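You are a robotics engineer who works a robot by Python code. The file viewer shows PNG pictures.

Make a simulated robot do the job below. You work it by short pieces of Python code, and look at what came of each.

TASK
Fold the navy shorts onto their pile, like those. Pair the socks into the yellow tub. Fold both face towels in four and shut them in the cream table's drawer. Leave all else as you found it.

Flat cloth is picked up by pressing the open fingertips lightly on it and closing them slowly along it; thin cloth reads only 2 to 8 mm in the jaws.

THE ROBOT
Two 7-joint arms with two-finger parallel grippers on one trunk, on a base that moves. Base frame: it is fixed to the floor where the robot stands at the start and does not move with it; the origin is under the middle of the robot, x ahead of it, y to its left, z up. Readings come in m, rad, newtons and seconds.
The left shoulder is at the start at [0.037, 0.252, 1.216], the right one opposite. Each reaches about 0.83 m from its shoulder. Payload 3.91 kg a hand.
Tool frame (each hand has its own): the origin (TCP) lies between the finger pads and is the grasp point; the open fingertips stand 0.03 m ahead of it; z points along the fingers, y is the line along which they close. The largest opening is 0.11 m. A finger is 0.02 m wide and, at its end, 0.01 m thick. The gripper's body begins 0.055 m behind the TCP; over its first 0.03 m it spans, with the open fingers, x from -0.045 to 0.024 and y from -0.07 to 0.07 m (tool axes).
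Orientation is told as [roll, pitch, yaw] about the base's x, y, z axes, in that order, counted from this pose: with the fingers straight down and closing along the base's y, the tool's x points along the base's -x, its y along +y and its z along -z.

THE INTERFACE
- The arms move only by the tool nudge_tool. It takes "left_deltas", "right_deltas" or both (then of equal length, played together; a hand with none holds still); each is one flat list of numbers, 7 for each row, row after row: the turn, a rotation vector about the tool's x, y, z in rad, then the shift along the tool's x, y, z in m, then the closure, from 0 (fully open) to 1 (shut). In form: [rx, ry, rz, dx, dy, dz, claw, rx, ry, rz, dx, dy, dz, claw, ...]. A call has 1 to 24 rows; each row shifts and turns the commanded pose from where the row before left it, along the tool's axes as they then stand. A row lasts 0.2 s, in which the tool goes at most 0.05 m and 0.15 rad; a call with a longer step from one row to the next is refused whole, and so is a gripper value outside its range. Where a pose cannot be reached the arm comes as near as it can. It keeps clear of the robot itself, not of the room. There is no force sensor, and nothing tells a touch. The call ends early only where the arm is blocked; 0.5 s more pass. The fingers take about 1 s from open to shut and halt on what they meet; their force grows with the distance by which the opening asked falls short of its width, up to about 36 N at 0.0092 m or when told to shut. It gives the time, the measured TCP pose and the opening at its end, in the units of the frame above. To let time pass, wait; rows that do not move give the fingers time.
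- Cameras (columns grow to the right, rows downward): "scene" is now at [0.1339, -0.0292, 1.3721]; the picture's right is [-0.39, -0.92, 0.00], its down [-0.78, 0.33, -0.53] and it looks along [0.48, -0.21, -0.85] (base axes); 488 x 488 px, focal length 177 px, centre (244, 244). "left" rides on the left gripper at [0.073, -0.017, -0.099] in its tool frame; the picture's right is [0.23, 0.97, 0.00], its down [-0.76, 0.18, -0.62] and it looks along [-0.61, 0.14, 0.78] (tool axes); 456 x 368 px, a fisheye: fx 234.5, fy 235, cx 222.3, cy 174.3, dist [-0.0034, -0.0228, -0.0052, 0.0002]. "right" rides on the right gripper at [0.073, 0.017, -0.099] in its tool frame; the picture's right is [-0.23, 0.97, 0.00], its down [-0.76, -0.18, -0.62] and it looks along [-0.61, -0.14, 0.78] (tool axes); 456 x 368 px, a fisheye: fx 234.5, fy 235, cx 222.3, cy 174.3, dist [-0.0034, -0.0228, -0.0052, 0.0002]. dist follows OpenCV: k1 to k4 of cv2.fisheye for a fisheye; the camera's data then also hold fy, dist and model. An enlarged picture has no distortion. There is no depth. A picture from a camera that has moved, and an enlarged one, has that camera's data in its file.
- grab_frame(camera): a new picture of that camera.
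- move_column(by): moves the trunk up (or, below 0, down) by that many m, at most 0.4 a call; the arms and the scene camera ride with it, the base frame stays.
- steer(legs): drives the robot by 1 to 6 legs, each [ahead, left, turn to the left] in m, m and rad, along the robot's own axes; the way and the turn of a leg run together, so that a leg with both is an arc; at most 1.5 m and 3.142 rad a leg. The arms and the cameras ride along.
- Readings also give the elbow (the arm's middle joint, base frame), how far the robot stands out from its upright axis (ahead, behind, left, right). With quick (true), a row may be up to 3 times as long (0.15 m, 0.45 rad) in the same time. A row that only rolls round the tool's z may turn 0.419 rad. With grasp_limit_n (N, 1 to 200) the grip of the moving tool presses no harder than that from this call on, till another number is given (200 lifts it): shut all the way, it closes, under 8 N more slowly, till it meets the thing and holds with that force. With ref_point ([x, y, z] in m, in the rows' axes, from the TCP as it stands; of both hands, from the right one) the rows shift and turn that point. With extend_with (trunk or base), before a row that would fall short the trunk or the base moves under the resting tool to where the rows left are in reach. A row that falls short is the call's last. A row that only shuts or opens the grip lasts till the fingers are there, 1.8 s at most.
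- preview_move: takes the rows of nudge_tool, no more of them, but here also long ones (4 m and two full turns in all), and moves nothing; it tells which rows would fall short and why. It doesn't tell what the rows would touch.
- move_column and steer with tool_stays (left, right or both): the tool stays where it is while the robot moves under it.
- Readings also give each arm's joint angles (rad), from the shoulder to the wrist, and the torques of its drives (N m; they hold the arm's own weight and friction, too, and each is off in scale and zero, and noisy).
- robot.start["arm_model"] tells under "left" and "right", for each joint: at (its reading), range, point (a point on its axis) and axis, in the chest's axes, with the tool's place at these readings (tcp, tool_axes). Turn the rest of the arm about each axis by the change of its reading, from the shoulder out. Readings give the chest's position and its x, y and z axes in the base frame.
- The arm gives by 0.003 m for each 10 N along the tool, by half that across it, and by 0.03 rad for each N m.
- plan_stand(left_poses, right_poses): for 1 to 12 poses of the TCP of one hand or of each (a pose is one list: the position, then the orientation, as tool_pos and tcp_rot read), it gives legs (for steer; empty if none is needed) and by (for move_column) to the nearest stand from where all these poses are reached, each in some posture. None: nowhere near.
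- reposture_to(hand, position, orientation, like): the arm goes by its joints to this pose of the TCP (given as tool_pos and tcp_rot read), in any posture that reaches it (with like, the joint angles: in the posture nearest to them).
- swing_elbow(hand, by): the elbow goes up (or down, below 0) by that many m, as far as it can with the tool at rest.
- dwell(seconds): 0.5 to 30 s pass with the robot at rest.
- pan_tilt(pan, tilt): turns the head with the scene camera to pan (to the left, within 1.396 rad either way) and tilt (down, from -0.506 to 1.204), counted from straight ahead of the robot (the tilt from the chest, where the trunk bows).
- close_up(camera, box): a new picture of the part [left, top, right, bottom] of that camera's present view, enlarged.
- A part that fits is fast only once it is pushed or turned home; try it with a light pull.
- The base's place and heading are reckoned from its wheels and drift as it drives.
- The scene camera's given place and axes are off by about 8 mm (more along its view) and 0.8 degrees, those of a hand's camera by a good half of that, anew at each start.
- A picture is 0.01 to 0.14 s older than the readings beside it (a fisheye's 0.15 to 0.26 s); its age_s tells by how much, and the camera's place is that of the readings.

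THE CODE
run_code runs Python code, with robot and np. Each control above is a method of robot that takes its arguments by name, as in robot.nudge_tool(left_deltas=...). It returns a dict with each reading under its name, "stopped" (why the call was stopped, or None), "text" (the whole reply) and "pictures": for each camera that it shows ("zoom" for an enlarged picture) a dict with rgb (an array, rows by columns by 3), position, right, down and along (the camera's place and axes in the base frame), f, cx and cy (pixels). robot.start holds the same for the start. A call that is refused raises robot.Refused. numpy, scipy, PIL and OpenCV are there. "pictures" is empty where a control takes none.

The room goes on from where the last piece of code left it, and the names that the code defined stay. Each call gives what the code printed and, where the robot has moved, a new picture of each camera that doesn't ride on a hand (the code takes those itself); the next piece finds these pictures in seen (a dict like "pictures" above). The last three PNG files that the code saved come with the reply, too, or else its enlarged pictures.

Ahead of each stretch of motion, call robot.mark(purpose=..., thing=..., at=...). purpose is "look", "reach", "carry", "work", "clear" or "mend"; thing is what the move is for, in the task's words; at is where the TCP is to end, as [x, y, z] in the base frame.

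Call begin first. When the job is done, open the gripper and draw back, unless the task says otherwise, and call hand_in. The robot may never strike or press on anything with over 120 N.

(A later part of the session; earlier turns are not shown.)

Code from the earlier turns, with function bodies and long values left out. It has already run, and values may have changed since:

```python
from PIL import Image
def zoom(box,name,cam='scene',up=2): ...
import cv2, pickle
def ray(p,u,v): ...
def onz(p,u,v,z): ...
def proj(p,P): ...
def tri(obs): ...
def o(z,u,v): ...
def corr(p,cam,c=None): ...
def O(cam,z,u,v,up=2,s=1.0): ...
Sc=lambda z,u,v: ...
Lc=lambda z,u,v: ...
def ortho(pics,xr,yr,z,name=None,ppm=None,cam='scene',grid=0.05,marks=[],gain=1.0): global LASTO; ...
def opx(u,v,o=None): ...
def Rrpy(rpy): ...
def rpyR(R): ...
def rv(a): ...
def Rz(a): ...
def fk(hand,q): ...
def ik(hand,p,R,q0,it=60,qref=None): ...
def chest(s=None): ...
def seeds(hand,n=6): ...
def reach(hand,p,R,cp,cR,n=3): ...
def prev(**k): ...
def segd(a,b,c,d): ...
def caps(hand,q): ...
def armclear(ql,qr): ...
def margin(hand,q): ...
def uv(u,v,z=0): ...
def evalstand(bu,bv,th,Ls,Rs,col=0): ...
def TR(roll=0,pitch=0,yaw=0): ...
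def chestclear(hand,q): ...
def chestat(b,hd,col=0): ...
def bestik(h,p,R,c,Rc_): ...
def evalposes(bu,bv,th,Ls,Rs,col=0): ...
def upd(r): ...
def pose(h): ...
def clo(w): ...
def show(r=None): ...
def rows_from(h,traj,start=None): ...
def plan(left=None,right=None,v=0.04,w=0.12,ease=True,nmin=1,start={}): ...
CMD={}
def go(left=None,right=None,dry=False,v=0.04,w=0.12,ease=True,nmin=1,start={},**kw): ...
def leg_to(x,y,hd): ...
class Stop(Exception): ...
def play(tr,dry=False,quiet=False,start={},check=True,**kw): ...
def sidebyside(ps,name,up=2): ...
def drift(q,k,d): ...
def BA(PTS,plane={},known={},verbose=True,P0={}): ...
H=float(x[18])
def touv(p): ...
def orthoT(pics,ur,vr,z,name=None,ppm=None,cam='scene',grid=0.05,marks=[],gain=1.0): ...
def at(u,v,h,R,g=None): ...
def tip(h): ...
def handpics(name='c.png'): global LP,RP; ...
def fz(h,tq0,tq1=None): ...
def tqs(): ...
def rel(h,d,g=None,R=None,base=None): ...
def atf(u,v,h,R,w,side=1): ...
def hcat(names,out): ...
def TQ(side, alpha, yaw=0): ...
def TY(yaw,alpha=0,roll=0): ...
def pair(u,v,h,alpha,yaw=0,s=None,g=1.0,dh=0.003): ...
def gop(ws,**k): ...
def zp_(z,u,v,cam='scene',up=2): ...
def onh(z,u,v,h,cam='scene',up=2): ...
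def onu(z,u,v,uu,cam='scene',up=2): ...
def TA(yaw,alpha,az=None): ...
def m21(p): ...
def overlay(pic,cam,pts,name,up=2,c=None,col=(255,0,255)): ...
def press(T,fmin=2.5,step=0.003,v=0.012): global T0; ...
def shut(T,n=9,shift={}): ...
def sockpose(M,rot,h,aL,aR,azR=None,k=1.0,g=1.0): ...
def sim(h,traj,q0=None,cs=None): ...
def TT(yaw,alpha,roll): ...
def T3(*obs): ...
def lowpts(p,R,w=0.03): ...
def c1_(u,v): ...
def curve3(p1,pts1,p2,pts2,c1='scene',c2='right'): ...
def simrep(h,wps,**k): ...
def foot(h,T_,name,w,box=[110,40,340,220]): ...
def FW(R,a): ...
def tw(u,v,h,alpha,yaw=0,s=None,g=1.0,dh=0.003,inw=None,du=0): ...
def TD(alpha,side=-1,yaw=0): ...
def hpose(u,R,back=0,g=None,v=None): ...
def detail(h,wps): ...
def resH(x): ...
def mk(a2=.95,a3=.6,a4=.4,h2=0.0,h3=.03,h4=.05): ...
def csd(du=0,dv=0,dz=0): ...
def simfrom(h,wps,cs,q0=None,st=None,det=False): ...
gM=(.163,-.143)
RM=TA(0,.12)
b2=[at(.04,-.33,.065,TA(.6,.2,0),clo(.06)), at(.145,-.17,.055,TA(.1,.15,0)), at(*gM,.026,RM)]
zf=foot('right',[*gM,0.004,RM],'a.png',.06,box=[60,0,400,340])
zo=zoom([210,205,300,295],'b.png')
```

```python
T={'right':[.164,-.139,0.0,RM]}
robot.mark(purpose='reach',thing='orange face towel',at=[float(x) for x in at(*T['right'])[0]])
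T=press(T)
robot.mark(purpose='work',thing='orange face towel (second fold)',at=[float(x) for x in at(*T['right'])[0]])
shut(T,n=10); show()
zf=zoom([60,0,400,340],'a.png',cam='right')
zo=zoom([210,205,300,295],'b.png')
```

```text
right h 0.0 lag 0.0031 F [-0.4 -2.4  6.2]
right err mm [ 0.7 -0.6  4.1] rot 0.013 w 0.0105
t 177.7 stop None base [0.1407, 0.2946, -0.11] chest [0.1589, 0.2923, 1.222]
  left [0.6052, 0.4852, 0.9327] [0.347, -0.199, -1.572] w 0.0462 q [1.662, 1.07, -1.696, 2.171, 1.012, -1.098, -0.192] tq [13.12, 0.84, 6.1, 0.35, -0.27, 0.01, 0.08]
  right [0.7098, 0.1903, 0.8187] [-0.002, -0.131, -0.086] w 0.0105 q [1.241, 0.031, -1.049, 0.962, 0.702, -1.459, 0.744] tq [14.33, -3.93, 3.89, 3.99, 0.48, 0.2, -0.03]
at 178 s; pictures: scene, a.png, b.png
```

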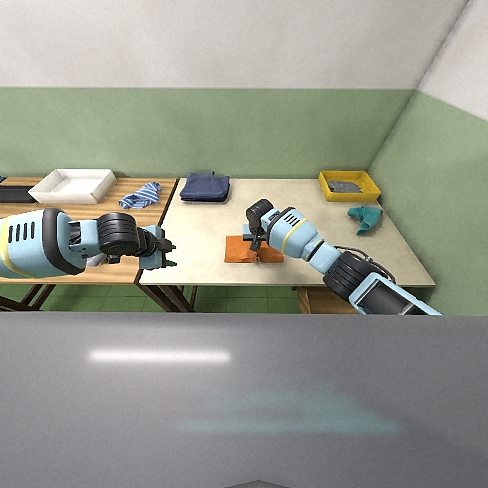

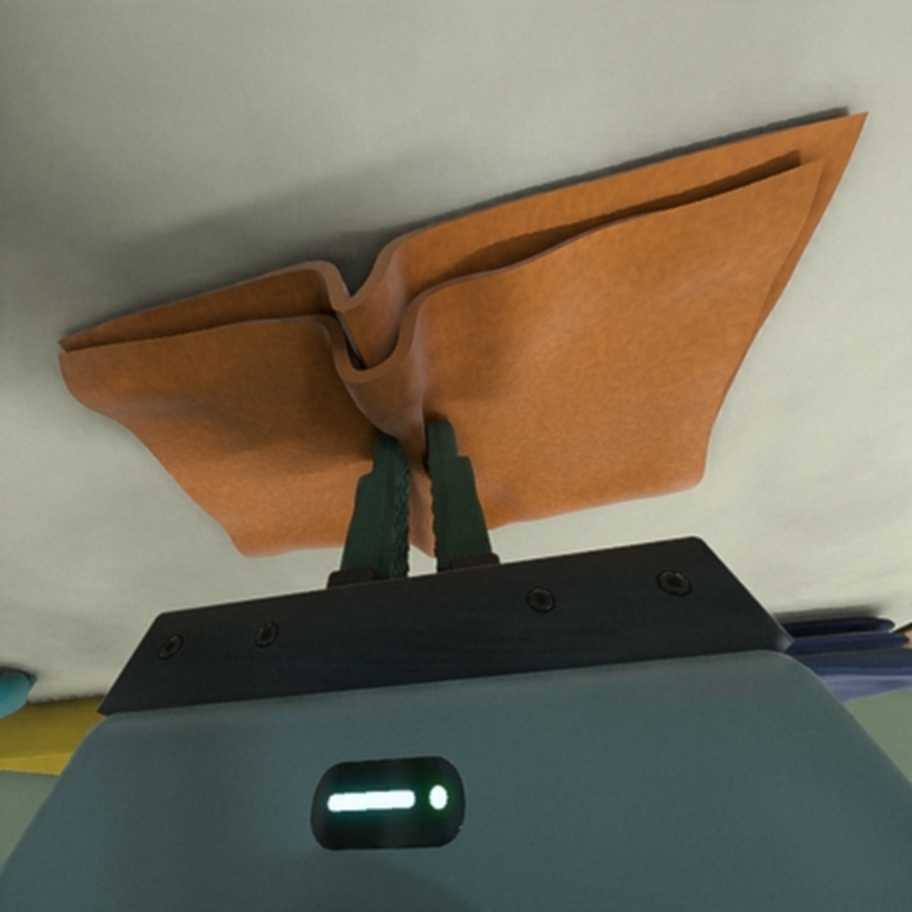

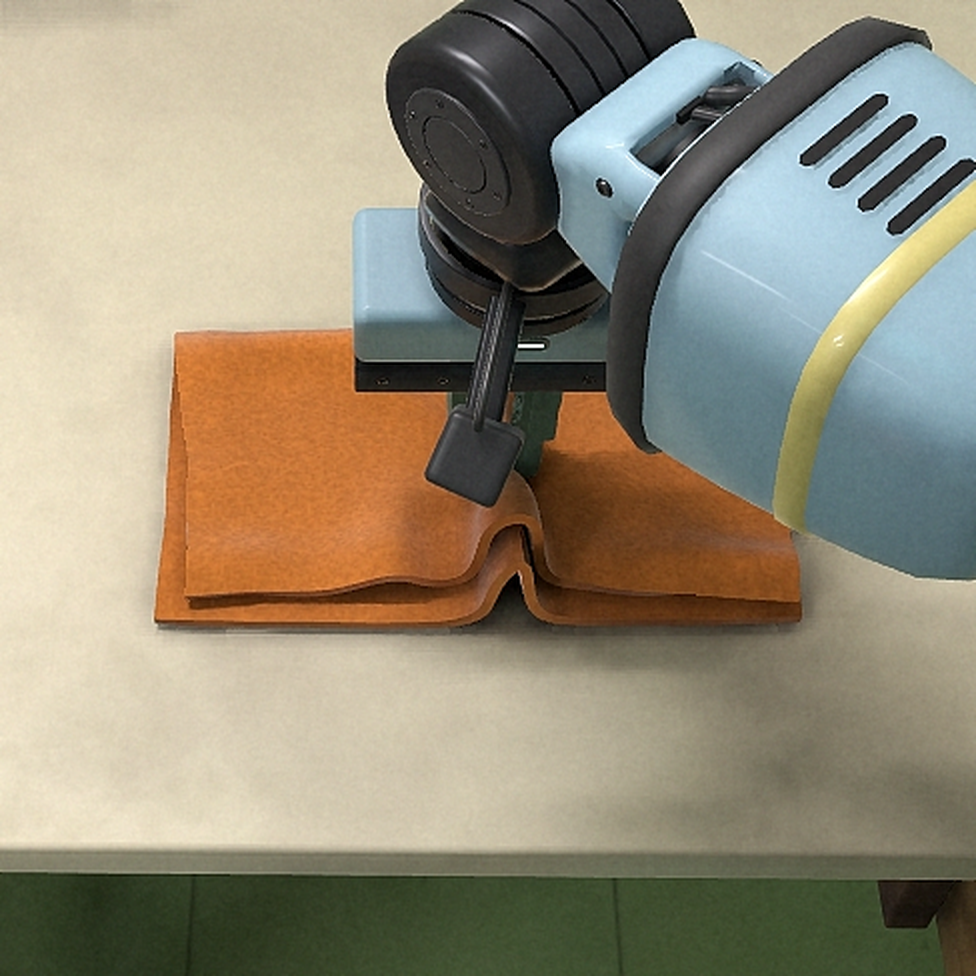

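```python
print(onh(zf,866,114,.003,'right'),onh(zf,60,342,.003,'right'),onh(zf,352,262,.003,'right'),onh(zf,240,555,.008,'right'),onh(zf,702,484,.008,'right'))
RV=TA(0,0)
c1=[at(.162,-.141,.07,RM),at(.14,-.165,.155,TA(0,.15)),at(.03,-.42,.165,TA(0,.1)),at(-.075,-.60,.15,TA(0,.03)),at(-.092,-.65,.11,RV)]
q,s=simfrom('right',c1,chest())
c2=[at(-.092,-.655,0.0,RV),at(-.092,-.62,-.05,TT(0,0,-.15)),at(-.092,-.54,-.10,TT(0,0,-.3))]
simfrom('right',c2,chest(),q,s)
robot.mark(purpose='carry',thing='orange face towel',at=[float(x) for x in c2[-1][0]])
go(right=c1[:2]+[at(.10,-.26,.165,TA(0,.13))],v=.035,start={'right':CMD['right']})
show()
zo=zoom([230,180,330,280],'b.png'); handpics()
```

```text
[ 0.0945 -0.0102  0.003 ] [ 0.096  -0.2517  0.003 ] [ 0.0959 -0.1444  0.003 ] [ 0.2271 -0.2646  0.008 ] [ 0.2276 -0.0032  0.008 ]
  err 0.0 margin 0.07 wall [0.063 0.075 0.105 0.085] chest 0.16 [ 0.41  1.71 -0.55  1.84  1.6  -1.11  0.19]
  err 0.0 margin 0.63 wall [0.063 0.072 0.1   0.08 ] chest 0.26 [ 0.45  1.   -0.78  1.76  0.6  -1.38  0.66]
right err mm [-0.2 -0.  -0.2] rot 0.005 w 0.0084
t 180.1 stop None base [0.1407, 0.2947, -0.11] chest [0.1598, 0.2926, 1.2217]
  left [0.606, 0.4856, 0.9326] [0.346, -0.199, -1.572] w 0.0462 q [1.663, 1.07, -1.695, 2.173, 1.014, -1.098, -0.192] tq [13.24, 0.34, 6.2, 0.28, -0.28, -0.01, 0.06]
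  right [0.6338, 0.0763, 0.9794] [-0.002, -0.134, -0.089] w 0.0084 q [1.388, 0.541, -1.058, 1.724, 1.073, -1.785, 0.967] tq [18.02, 1.31, 9.59, 2.88, -0.22, 0.08, -0.08]
at 182 s; pictures: scene, b.png, c.png
```

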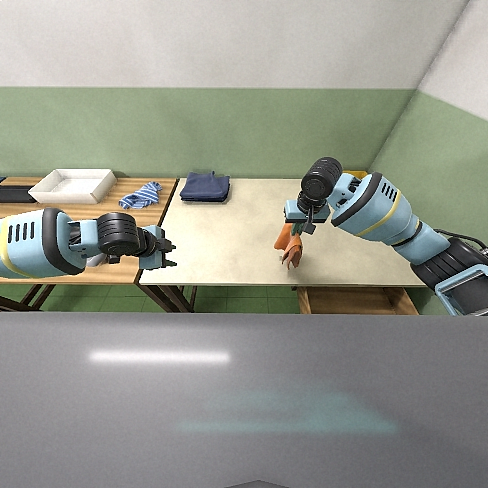

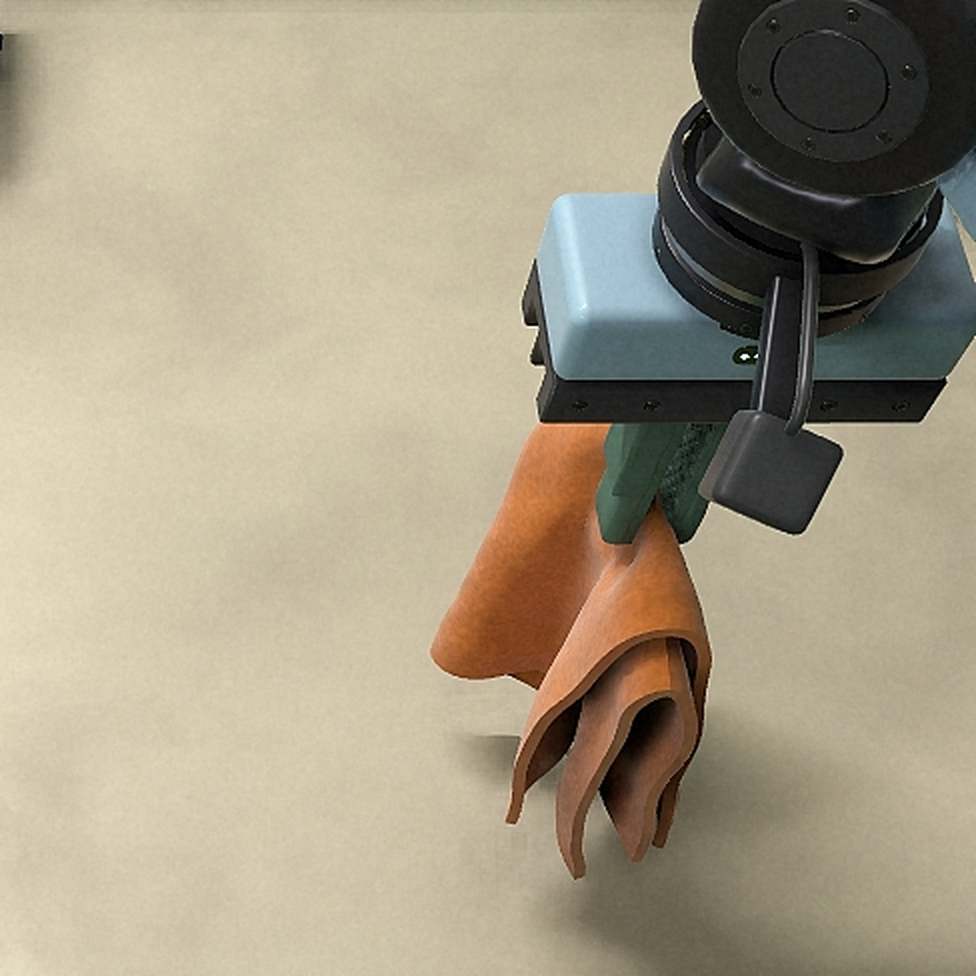

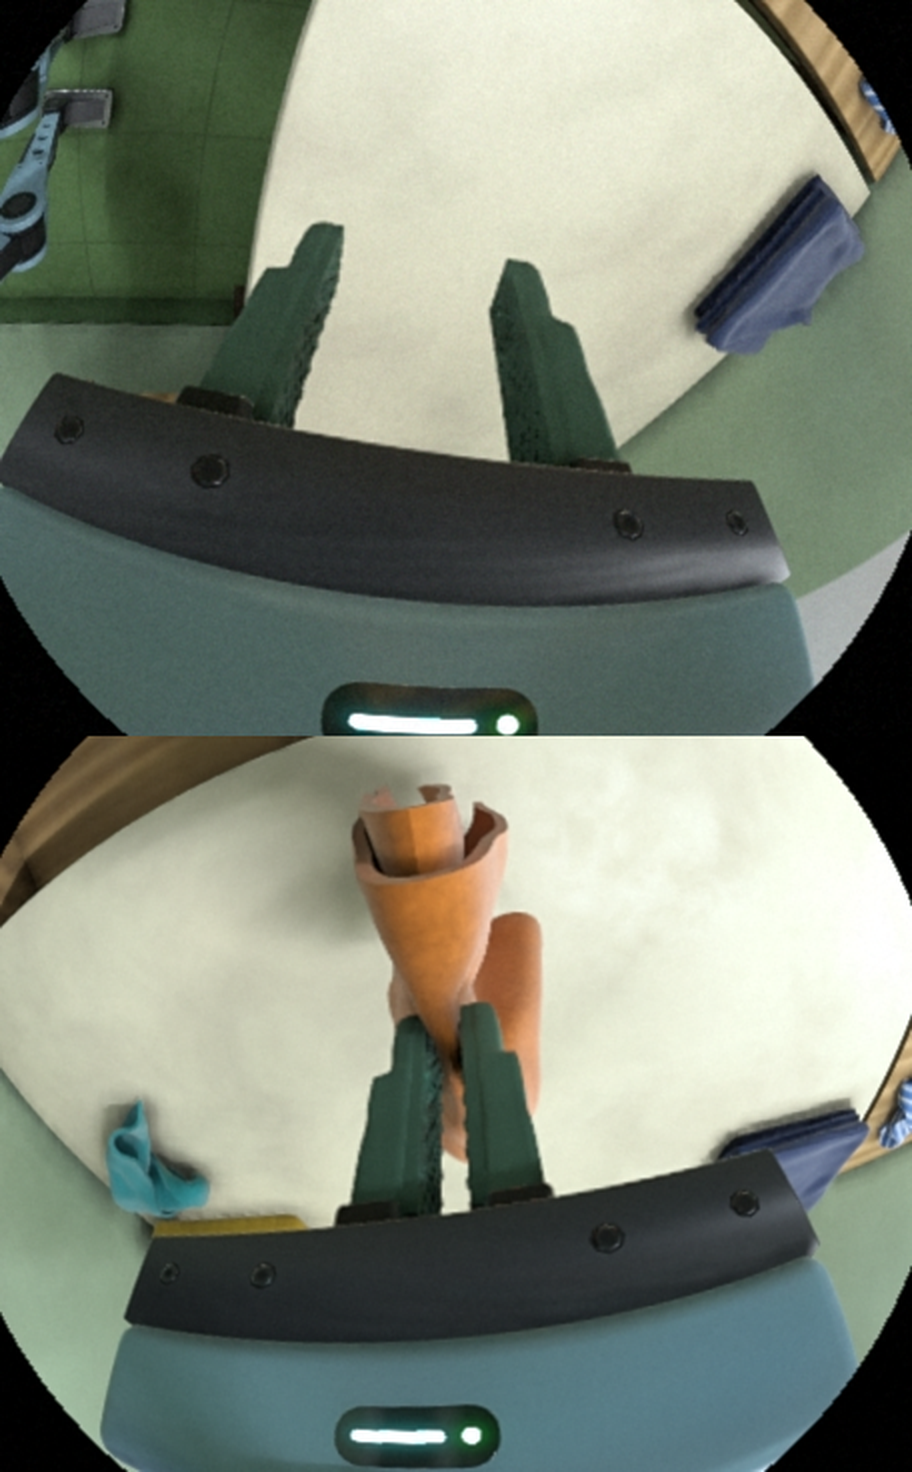

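```python
print(tip('right'))
print(T3(zp_(zo,580,878),zp_(RP,440,50,'right')))
print(T3(zp_(zo,637,860),zp_(RP,380,55,'right')))
print(T3(zp_(zo,510,824),zp_(RP,478,68,'right')))
print(T3(zp_(zo,440,665),zp_(RP,525,178,'right')))
print(T3(zp_(zo,660,632),zp_(RP,415,144,'right')))
zl=zoom([100,130,220,250],'a.png',cam='left')
```

```text
[ 0.09996211 -0.26006399  0.1648405 ]
(array([ 0.045, -0.254,  0.035]), array([0.0061, 0.0061]))
(array([ 0.041, -0.277,  0.048]), array([0.0001, 0.0001]))
(array([ 0.06 , -0.233,  0.044]), array([0.0006, 0.0006]))
(array([ 0.132, -0.217,  0.043]), array([0.0032, 0.0032]))
(array([ 0.046, -0.255,  0.181]), array([0.0014, 0.0014]))
at 184 s; pictures: a.png
```

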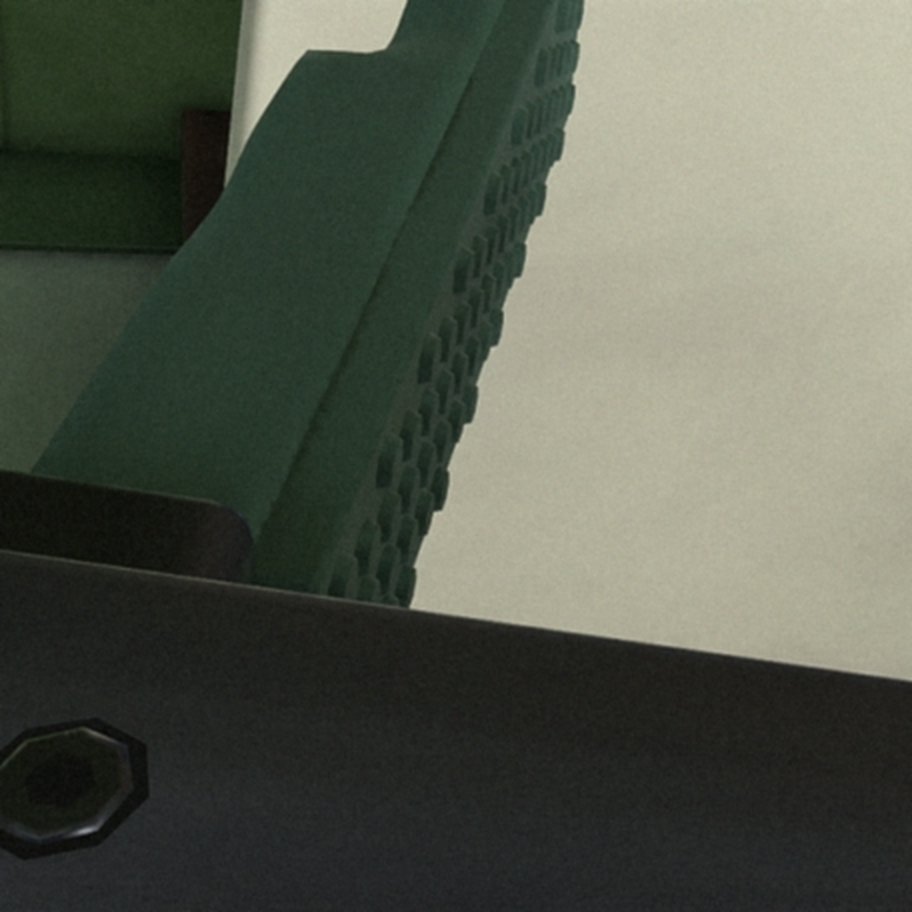

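```python
uD=-.092
c1=[at(.02,-.45,.16,TA(0,.1)),at(-.075,-.61,.145,TA(0,.03)),at(uD,-.657,.09,RV),at(uD,-.66,.03,TT(0,0,-.05))]
c2=[at(uD,-.638,0.0,TT(0,0,-.15)),at(uD,-.603,-.026,TT(0,0,-.25)),at(uD,-.567,-.062,TT(0,0,-.38)),at(uD,-.537,-.098,TT(0,0,-.5))]
q,s=simfrom('right',c1,chest()); simfrom('right',c2,chest(),q,s)
go(right=c1,v=.04)
zf=zoom([40,0,400,360],'a.png',cam='right'); zo=zoom([290,190,430,330],'b.png')
```

```text
err 0.0 margin 0.22 wall [0.063 0.072 0.1   0.078] chest 0.22 [ 0.84  1.53 -1.07  1.73  1.39 -1.06  0.23]
  err 0.0 margin 0.54 wall [0.066 0.091 0.13  0.097] chest 0.24 [ 0.78  1.01 -1.25  1.77  0.53 -1.47  0.92]
right err mm [ 1.3 -1.3 -0.1] rot 0.004 w 0.0084
at 189 s; pictures: scene, a.png, b.png
```

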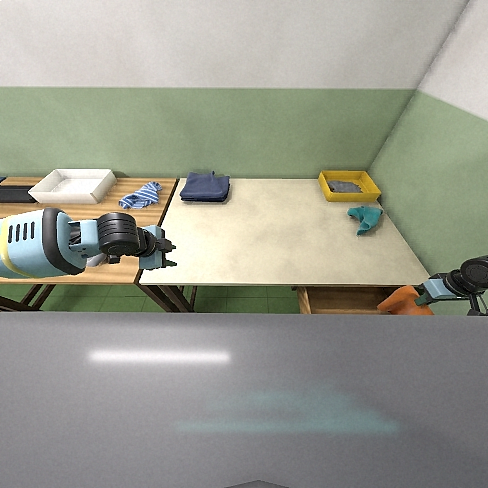

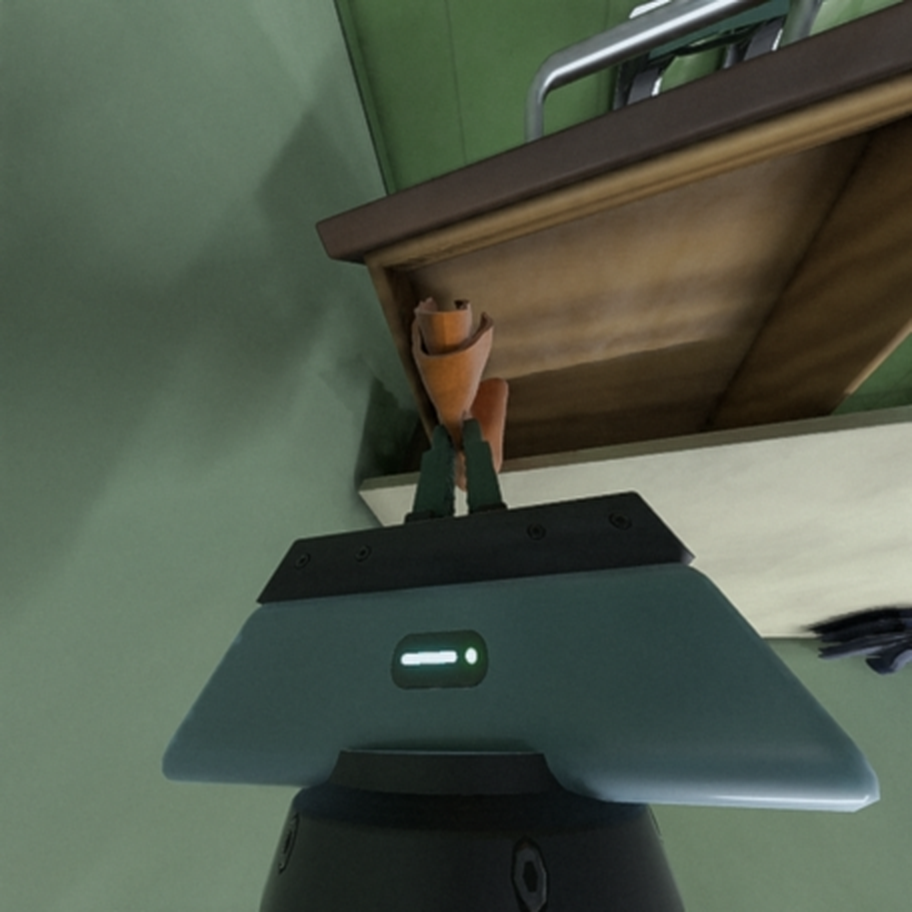

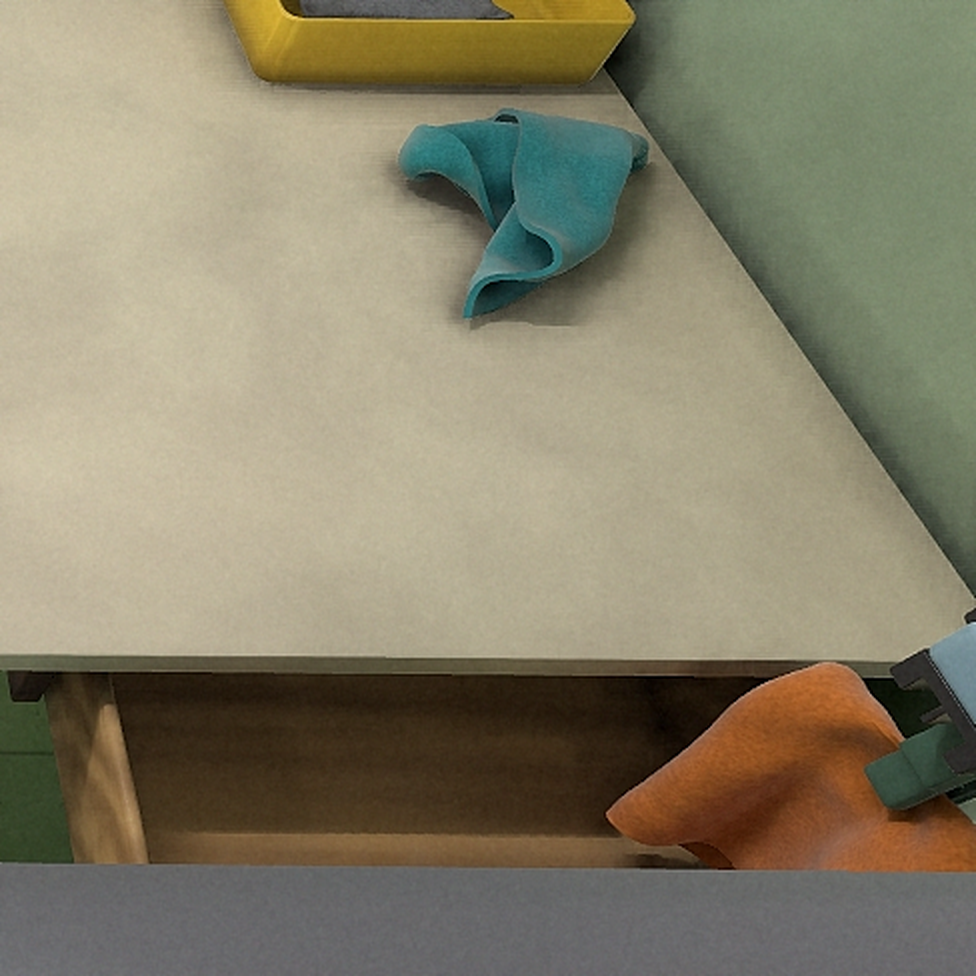

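```python
go(right=c2,v=.025,w=.1)
show()
zf=zoom([40,0,400,360],'a.png',cam='right'); zo=zoom([290,230,430,370],'b.png'); handpics()
```

```text
right err mm [ 0.4  0.4 -0.6] rot 0.005 w 0.0084
t 191.4 stop None base [0.1407, 0.2946, -0.11] chest [0.1591, 0.2926, 1.2226]
  left [0.6059, 0.4853, 0.9324] [0.346, -0.199, -1.572] w 0.0462 q [1.66, 1.068, -1.696, 2.169, 1.012, -1.096, -0.192] tq [12.82, 1.02, 6.26, 0.28, -0.25, 0.02, 0.09]
  right [0.4229, -0.1675, 0.7126] [-0.505, -0.002, -0.093] w 0.0084 q [0.782, 1.002, -1.265, 1.759, 0.527, -1.471, 0.929] tq [9.6, 12.76, 6.83, 3.5, -0.38, -0.48, -0.03]
at 192 s; pictures: scene, a.png, b.png, c.png
```

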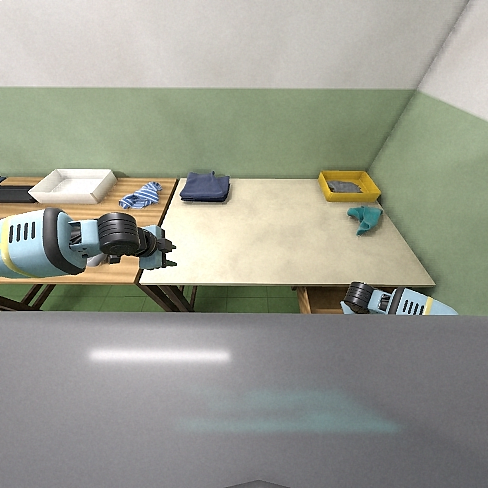

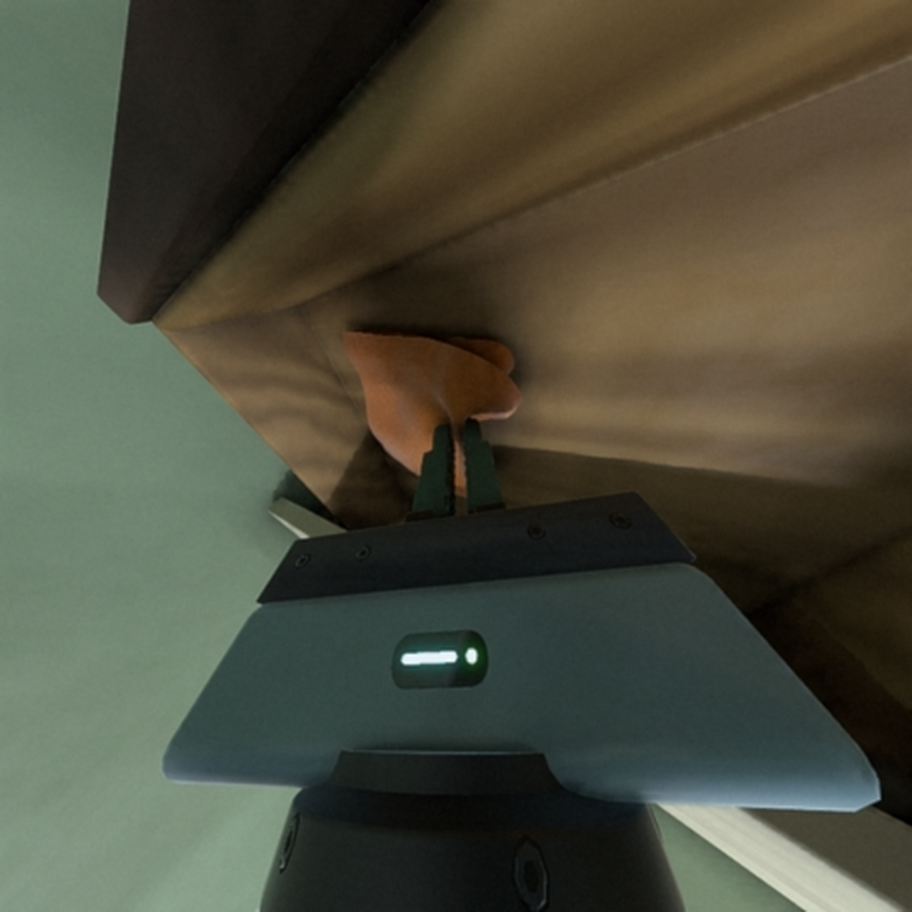

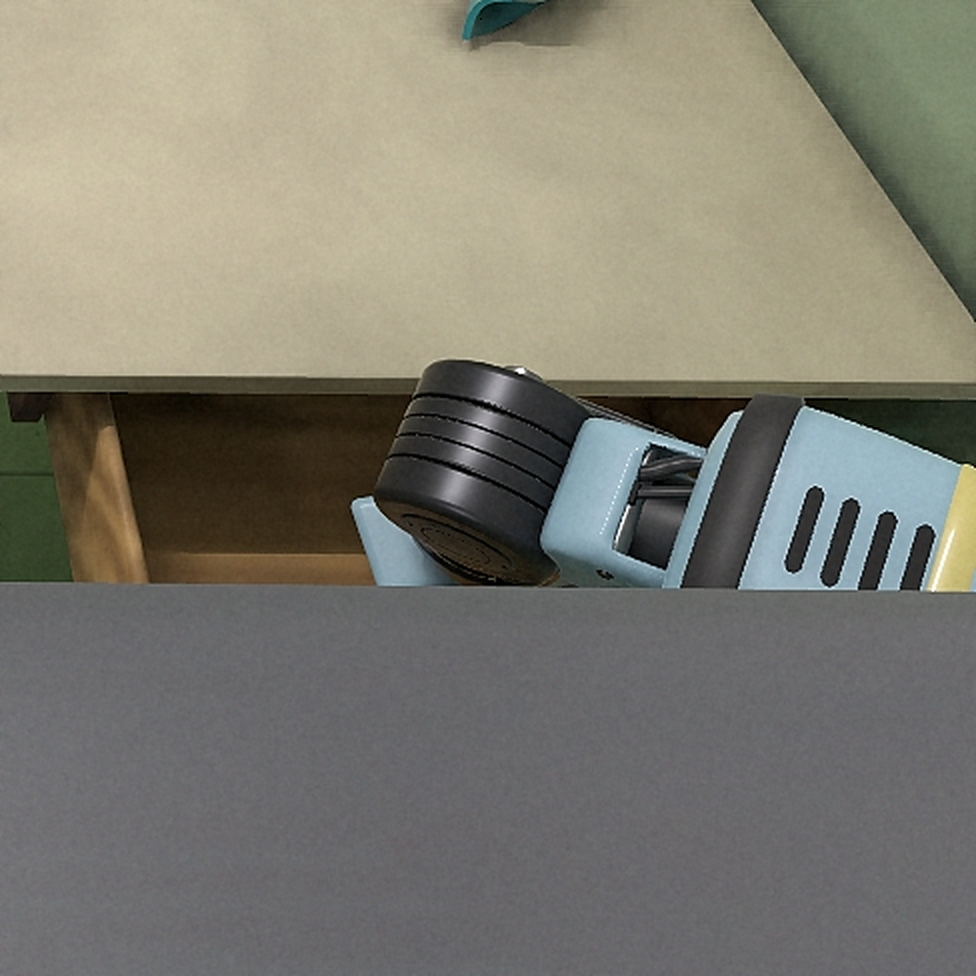

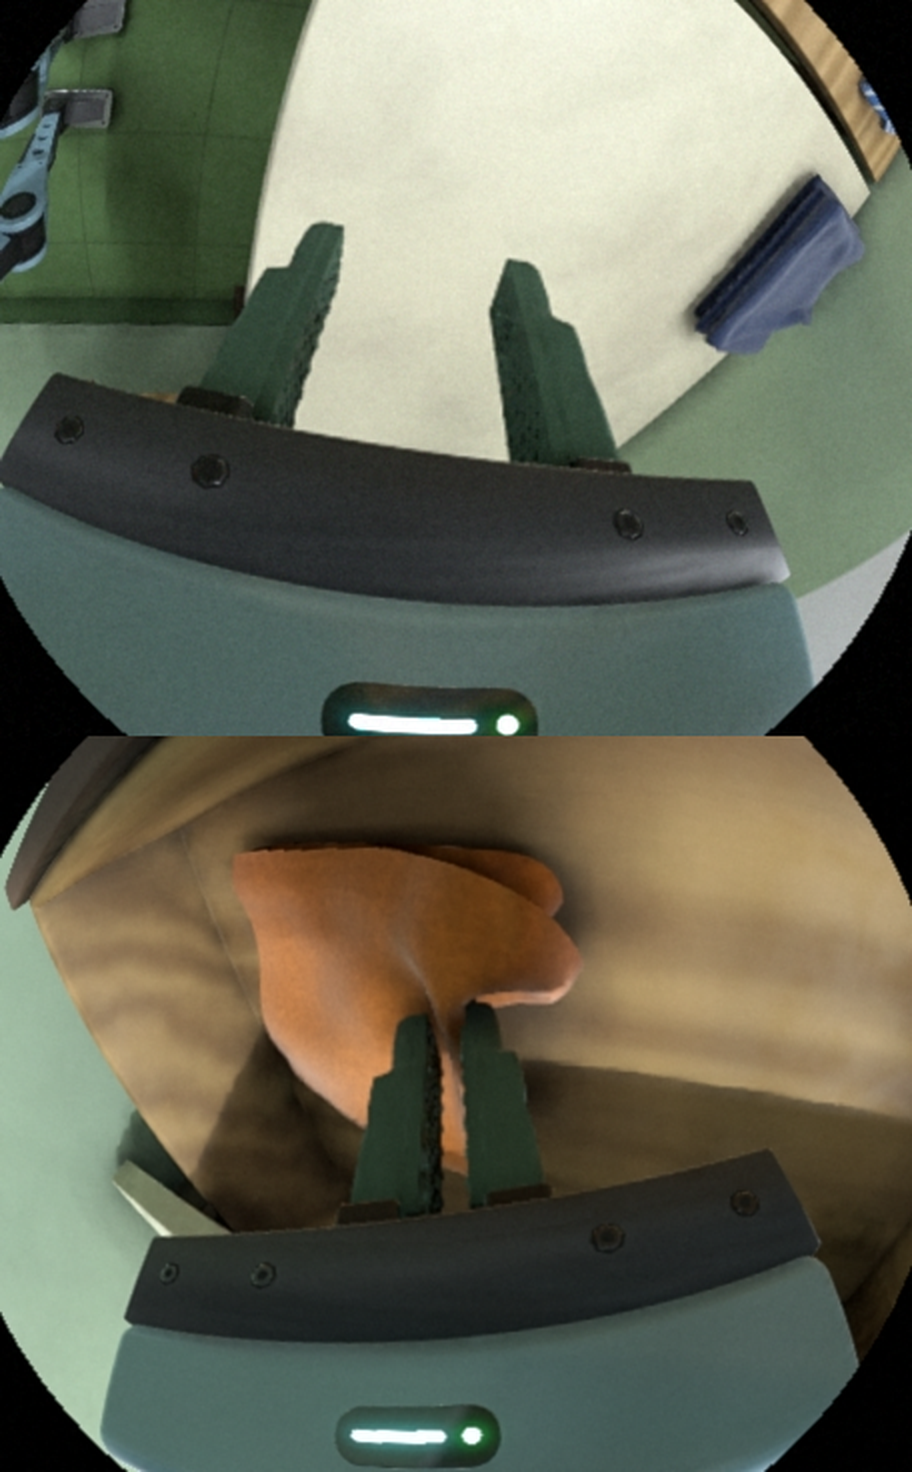

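```python
for p,h in [((236,122),-.108),((262,280),-.108),((330,372),-.108),((560,165),-.11),((578,225),-.09),((185,92),-.122),((255,285),-.122)]: print(p,onh(RP,*p,h,'right'))
zf=zoom([100,30,310,240],'a.png',cam='right')
Image.fromarray((255*(zf['rgb']/255.)**.7).astype('uint8')).resize((912,912),Image.LANCZOS).save('a.png')
```

```text
(236, 122) [-0.1594 -0.6242 -0.108 ]
(262, 280) [-0.0797 -0.6558 -0.108 ]
(330, 372) [-0.0214 -0.6357 -0.108 ]
(560, 165) [-0.1272 -0.4992 -0.11  ]
(578, 225) [-0.119  -0.4898 -0.09  ]
(185, 92) [-0.1843 -0.6773 -0.122 ]
(255, 285) [-0.065  -0.6894 -0.122 ]
at 192 s; pictures: a.png
```

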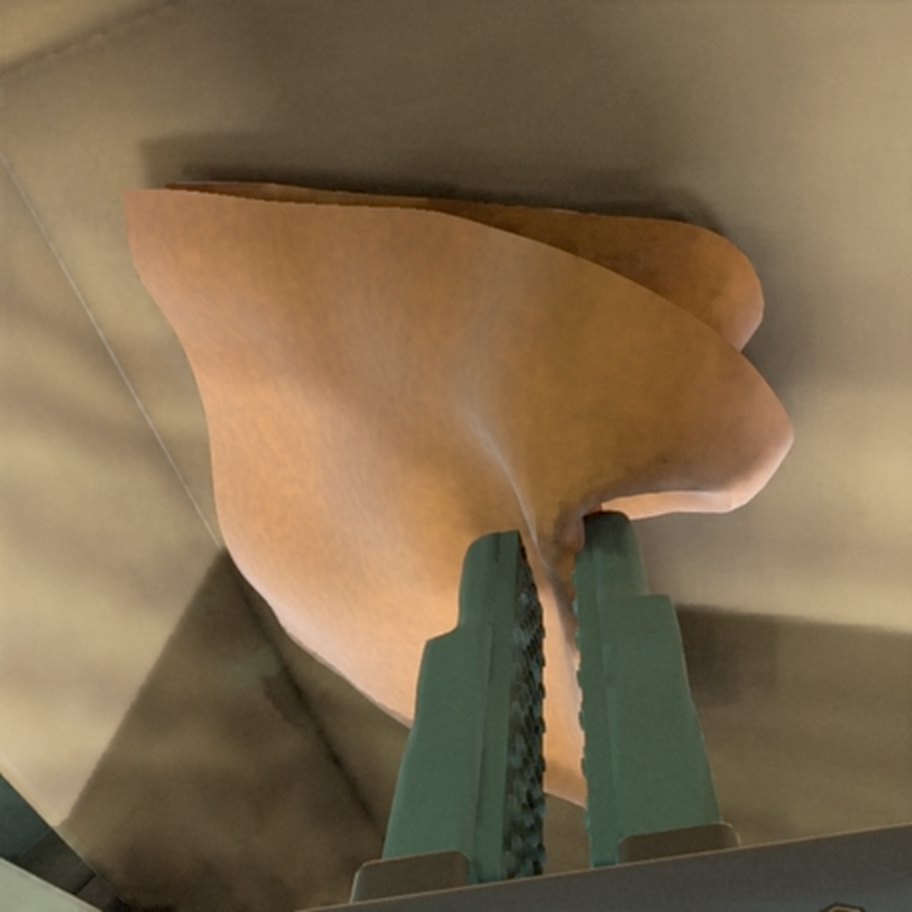

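```python
rl=[at(uD,-.533,-.098,TT(0,0,-.5),clo(.025)),at(uD,-.522,-.092,TT(0,0,-.5),clo(.042)),at(uD,-.50,-.06,TT(0,0,-.42)),at(-.085,-.51,-.01,TT(-.1,0,-.25)),at(-.07,-.53,.03,TT(-.2,.05,-.1))]
robot.mark(purpose='clear',thing='orange face towel',at=[float(x) for x in rl[-1][0]])
simfrom('right',rl,chest())
go(right=rl,v=.025,w=.1,nmin=9)
zf=zoom([110,0,310,200],'a.png',cam='right'); zo=zoom([290,230,430,370],'b.png'); handpics()
```

```text
err 0.0 margin 0.46 wall [0.077 0.164 0.249 0.217] chest 0.23 [ 0.84  1.34 -1.01  2.01  1.07 -1.31  0.88]
right err mm [-0.7 -0.2 -1.1] rot 0.003 w 0.0422
at 194 s; pictures: scene, a.png, b.png, c.png
```

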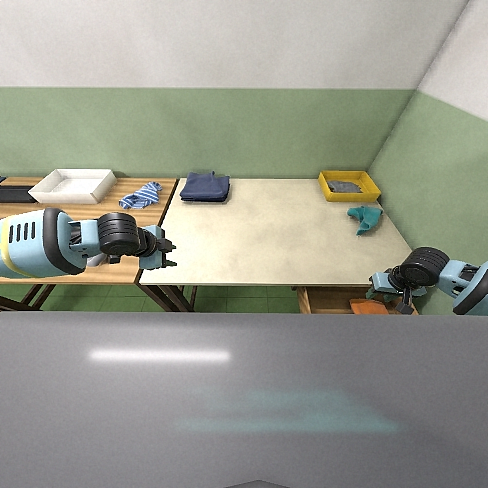

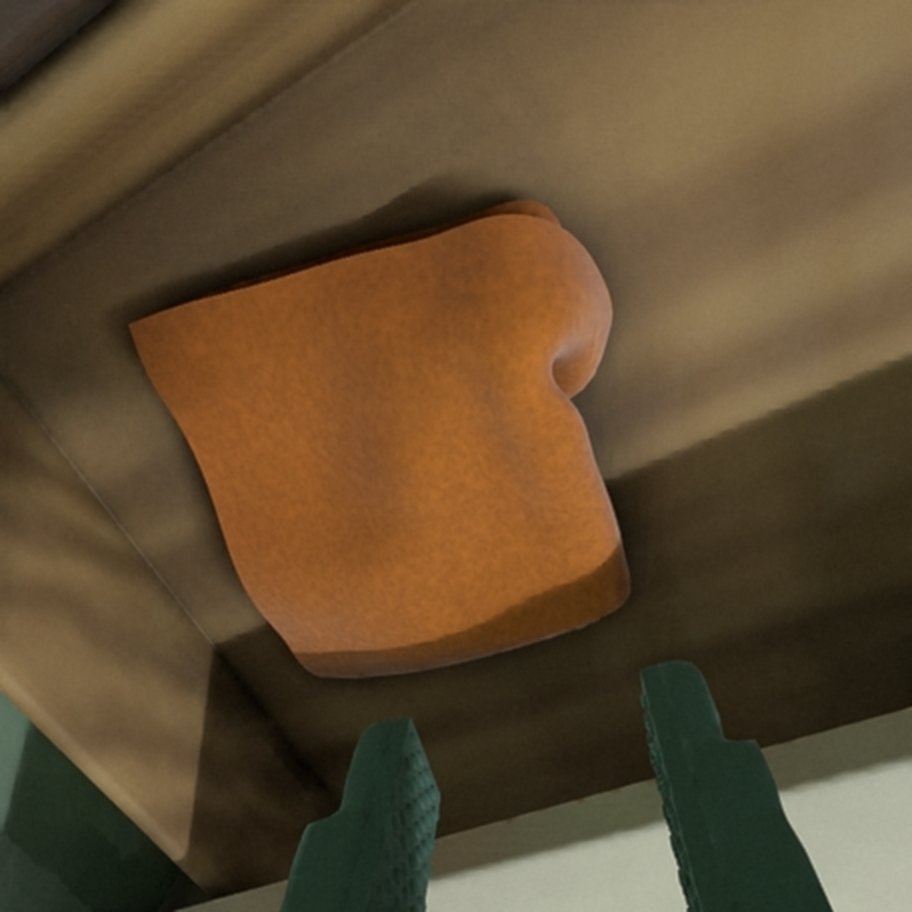

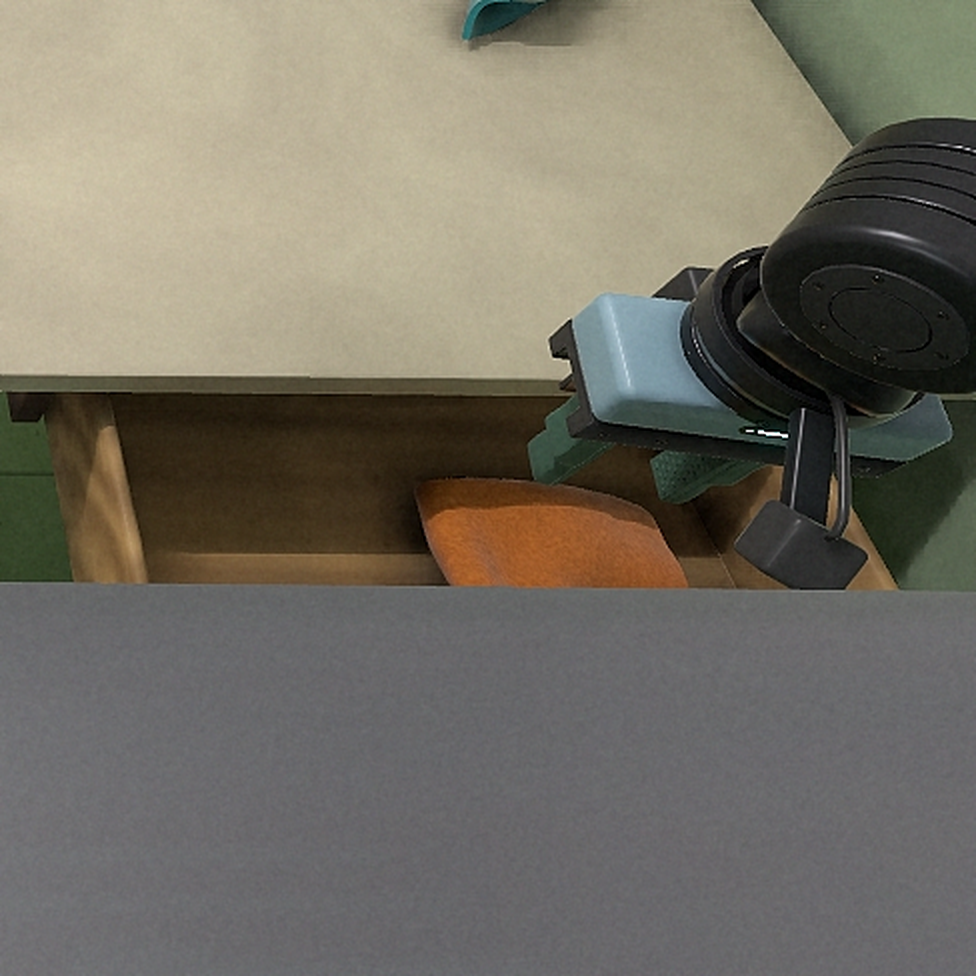

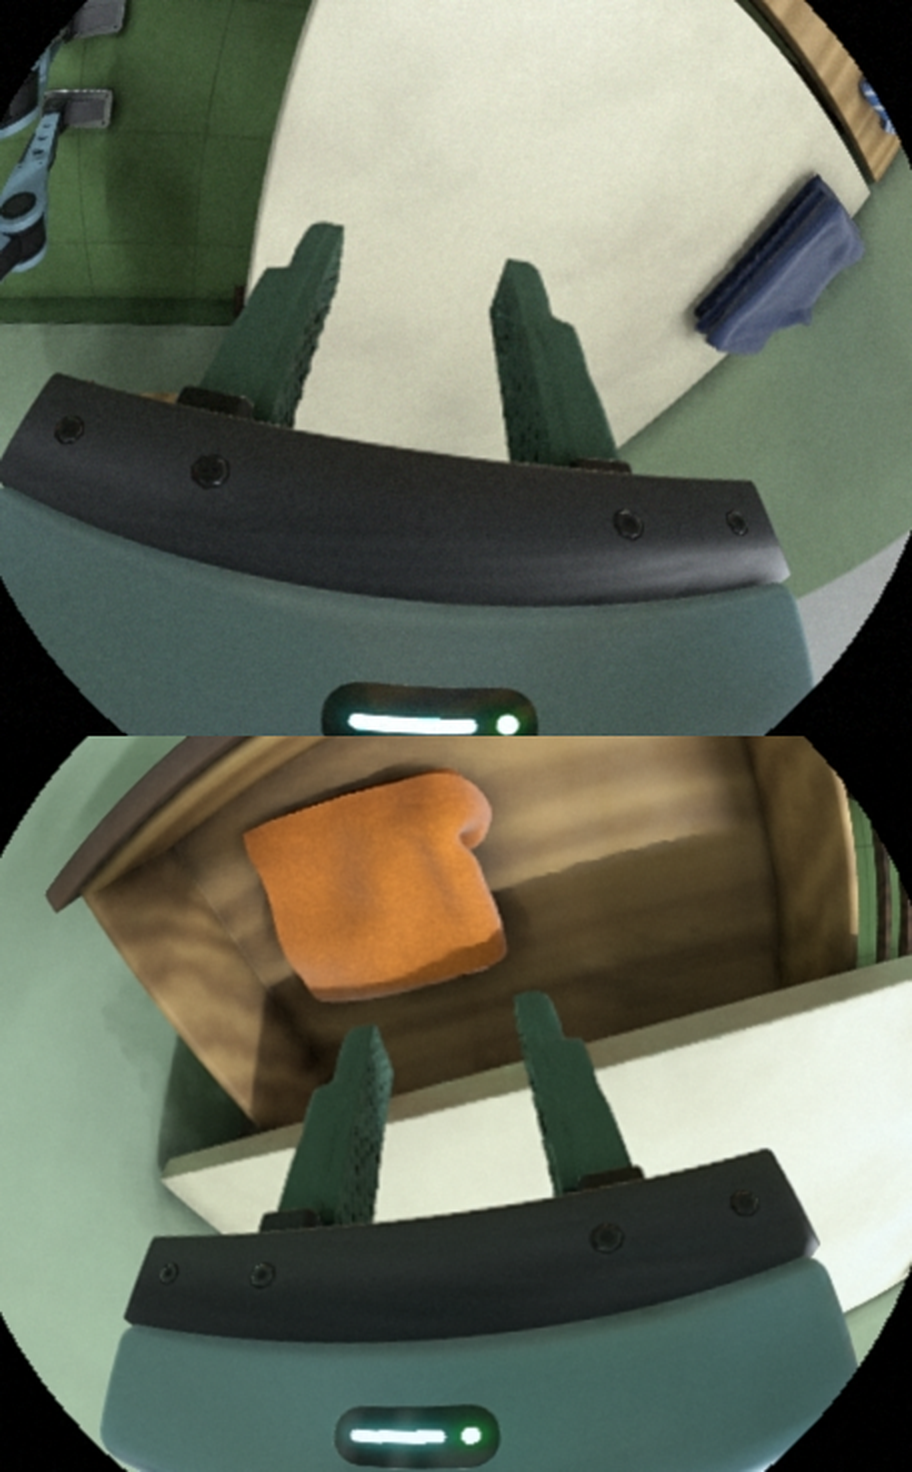

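```python
print('far left',T3(zp_(zo,417,487),zp_(zf,628,600,'right')))
print('far right',T3(zp_(zo,650,512),zp_(zf,312,675,'right')))
print('shadow left',T3(zp_(zo,422,522),zp_(zf,618,542,'right')))
print('shadow right',T3(zp_(zo,655,521),zp_(zf,297,653,'right')))
print('floor shadow x wall',T3(zp_(zo,720,556),zp_(zf,215,648,'right')))
for p in [(130,325),(520,215),(610,310),(555,365),(628,600),(312,675),(230,560)]: print(p,onh(zf,*p,-.10,'right'))
orthoT([('right',zf)],(-.2,.02),(-.72,-.42),H-.1,'b.png',ppm=3000,grid=.02)
```

```text
far left (array([-0.022, -0.526, -0.104]), array([0.0001, 0.0001]))
far right (array([-0.042, -0.649, -0.096]), array([0.0011, 0.0011]))
shadow left (array([-0.042, -0.522, -0.106]), array([0.0005, 0.0005]))
shadow right (array([-0.046, -0.656, -0.106]), array([0.0034, 0.0034]))
floor shadow x wall (array([-0.066, -0.677, -0.096]), array([0.0006, 0.0006]))
(130, 325) [-0.1617 -0.6306 -0.1   ]
(520, 215) [-0.1374 -0.5147 -0.1   ]
(610, 310) [-0.1082 -0.5006 -0.1   ]
(555, 365) [-0.1019 -0.5199 -0.1   ]
(628, 600) [-0.0244 -0.525  -0.1   ]
(312, 675) [-0.0411 -0.6507 -0.1   ]
(230, 560) [-0.0921 -0.6503 -0.1   ]
at 194 s; pictures: b.png
```

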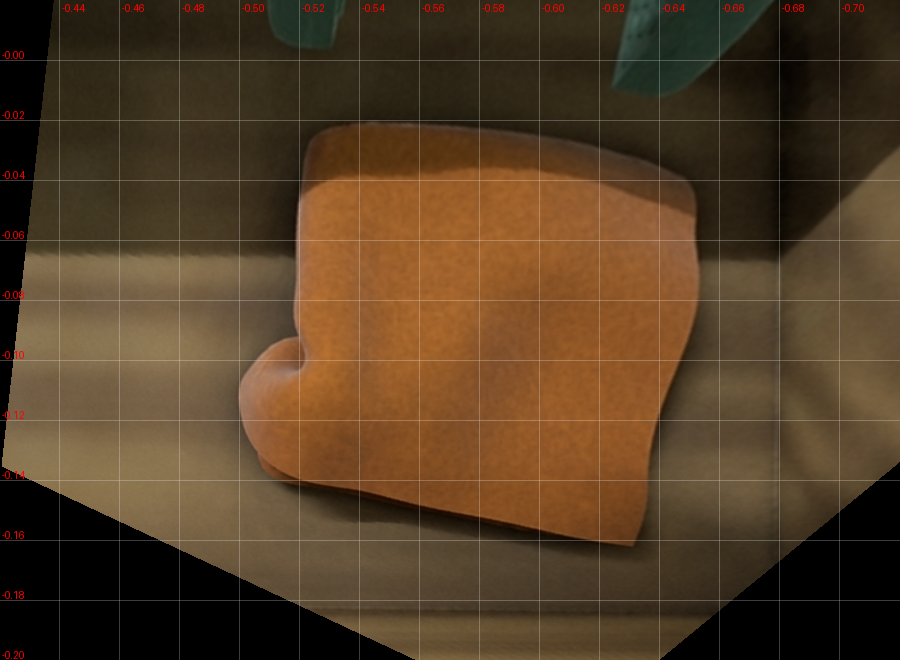

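```python
p_,R_,_=at(uD,-.537,-.098,TT(0,0,-.5)); cam0=p_+R_@np.array([.073,.017,-.099]); cam0=np.append(touv(cam0),cam0[2]-H)
cam1=corr(zf,'right')['position']; cam1=np.append(touv(cam1),cam1[2]-H); print(cam0,cam1)
for h in(-.10,-.11,-.122,-.13,-.14):
    a=[cam0+(np.array(P)-cam0)*(h-cam0[2])/(-.122-cam0[2]) for P in([-.1843,-.6773,-.122],[-.065,-.6894,-.122])]
    print(h,np.round(a,4)[:,:2].tolist(),onh(RP,178,112,h,'right'),onh(zf,215,648,h,'right'),onh(zo,720,556,h), onh(RP,752,10,h,'right'))
z6=zoom([340,280,400,340],'a.png')
Image.fromarray(np.clip(z6['rgb'].astype(float)*1.3,0,255).astype('uint8')).resize((976,976),Image.LANCZOS).save('a.png')
z7=zoom([115,10,260,155],'b.png',cam='right')
g=cv2.GaussianBlur(z7['rgb'].astype(float),(0,0),2.5); Image.fromarray(np.clip((g-[120,50,0])*3,0,255).astype('uint8')).resize((912,912),Image.LANCZOS).save('b.png')
```

```text
[-0.165      -0.4602352   0.00705792] [-0.14575966 -0.48551492  0.1528112 ]
-0.1 [[-0.181, -0.6403], [-0.082, -0.6503]] [-0.1818 -0.6763 -0.1   ] [-0.0658 -0.6798 -0.1   ] [-0.0645 -0.6806 -0.1   ] [-0.1112 -0.3417 -0.1   ]
-0.11 [[-0.1825, -0.6571], [-0.0743, -0.6681]] [-0.1833 -0.6838 -0.11  ] [-0.0626 -0.6875 -0.11  ] [-0.0615 -0.689  -0.11  ] [-0.1099 -0.3361 -0.11  ]
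-0.122 [[-0.1843, -0.6773], [-0.065, -0.6894]] [-0.185  -0.6929 -0.122 ] [-0.0588 -0.6967 -0.122 ] [-0.0578 -0.699  -0.122 ] [-0.1082 -0.3292 -0.122 ]
-0.13 [[-0.1855, -0.6908], [-0.0588, -0.7036]] [-0.1861 -0.6989 -0.13  ] [-0.0563 -0.7028 -0.13  ] [-0.0554 -0.7057 -0.13  ] [-0.1071 -0.3247 -0.13  ]
-0.14 [[-0.187, -0.7076], [-0.0511, -0.7214]] [-0.1876 -0.7065 -0.14  ] [-0.0531 -0.7105 -0.14  ] [-0.0523 -0.7141 -0.14  ] [-0.1058 -0.319  -0.14  ]
at 194 s; pictures: a.png, b.png
```

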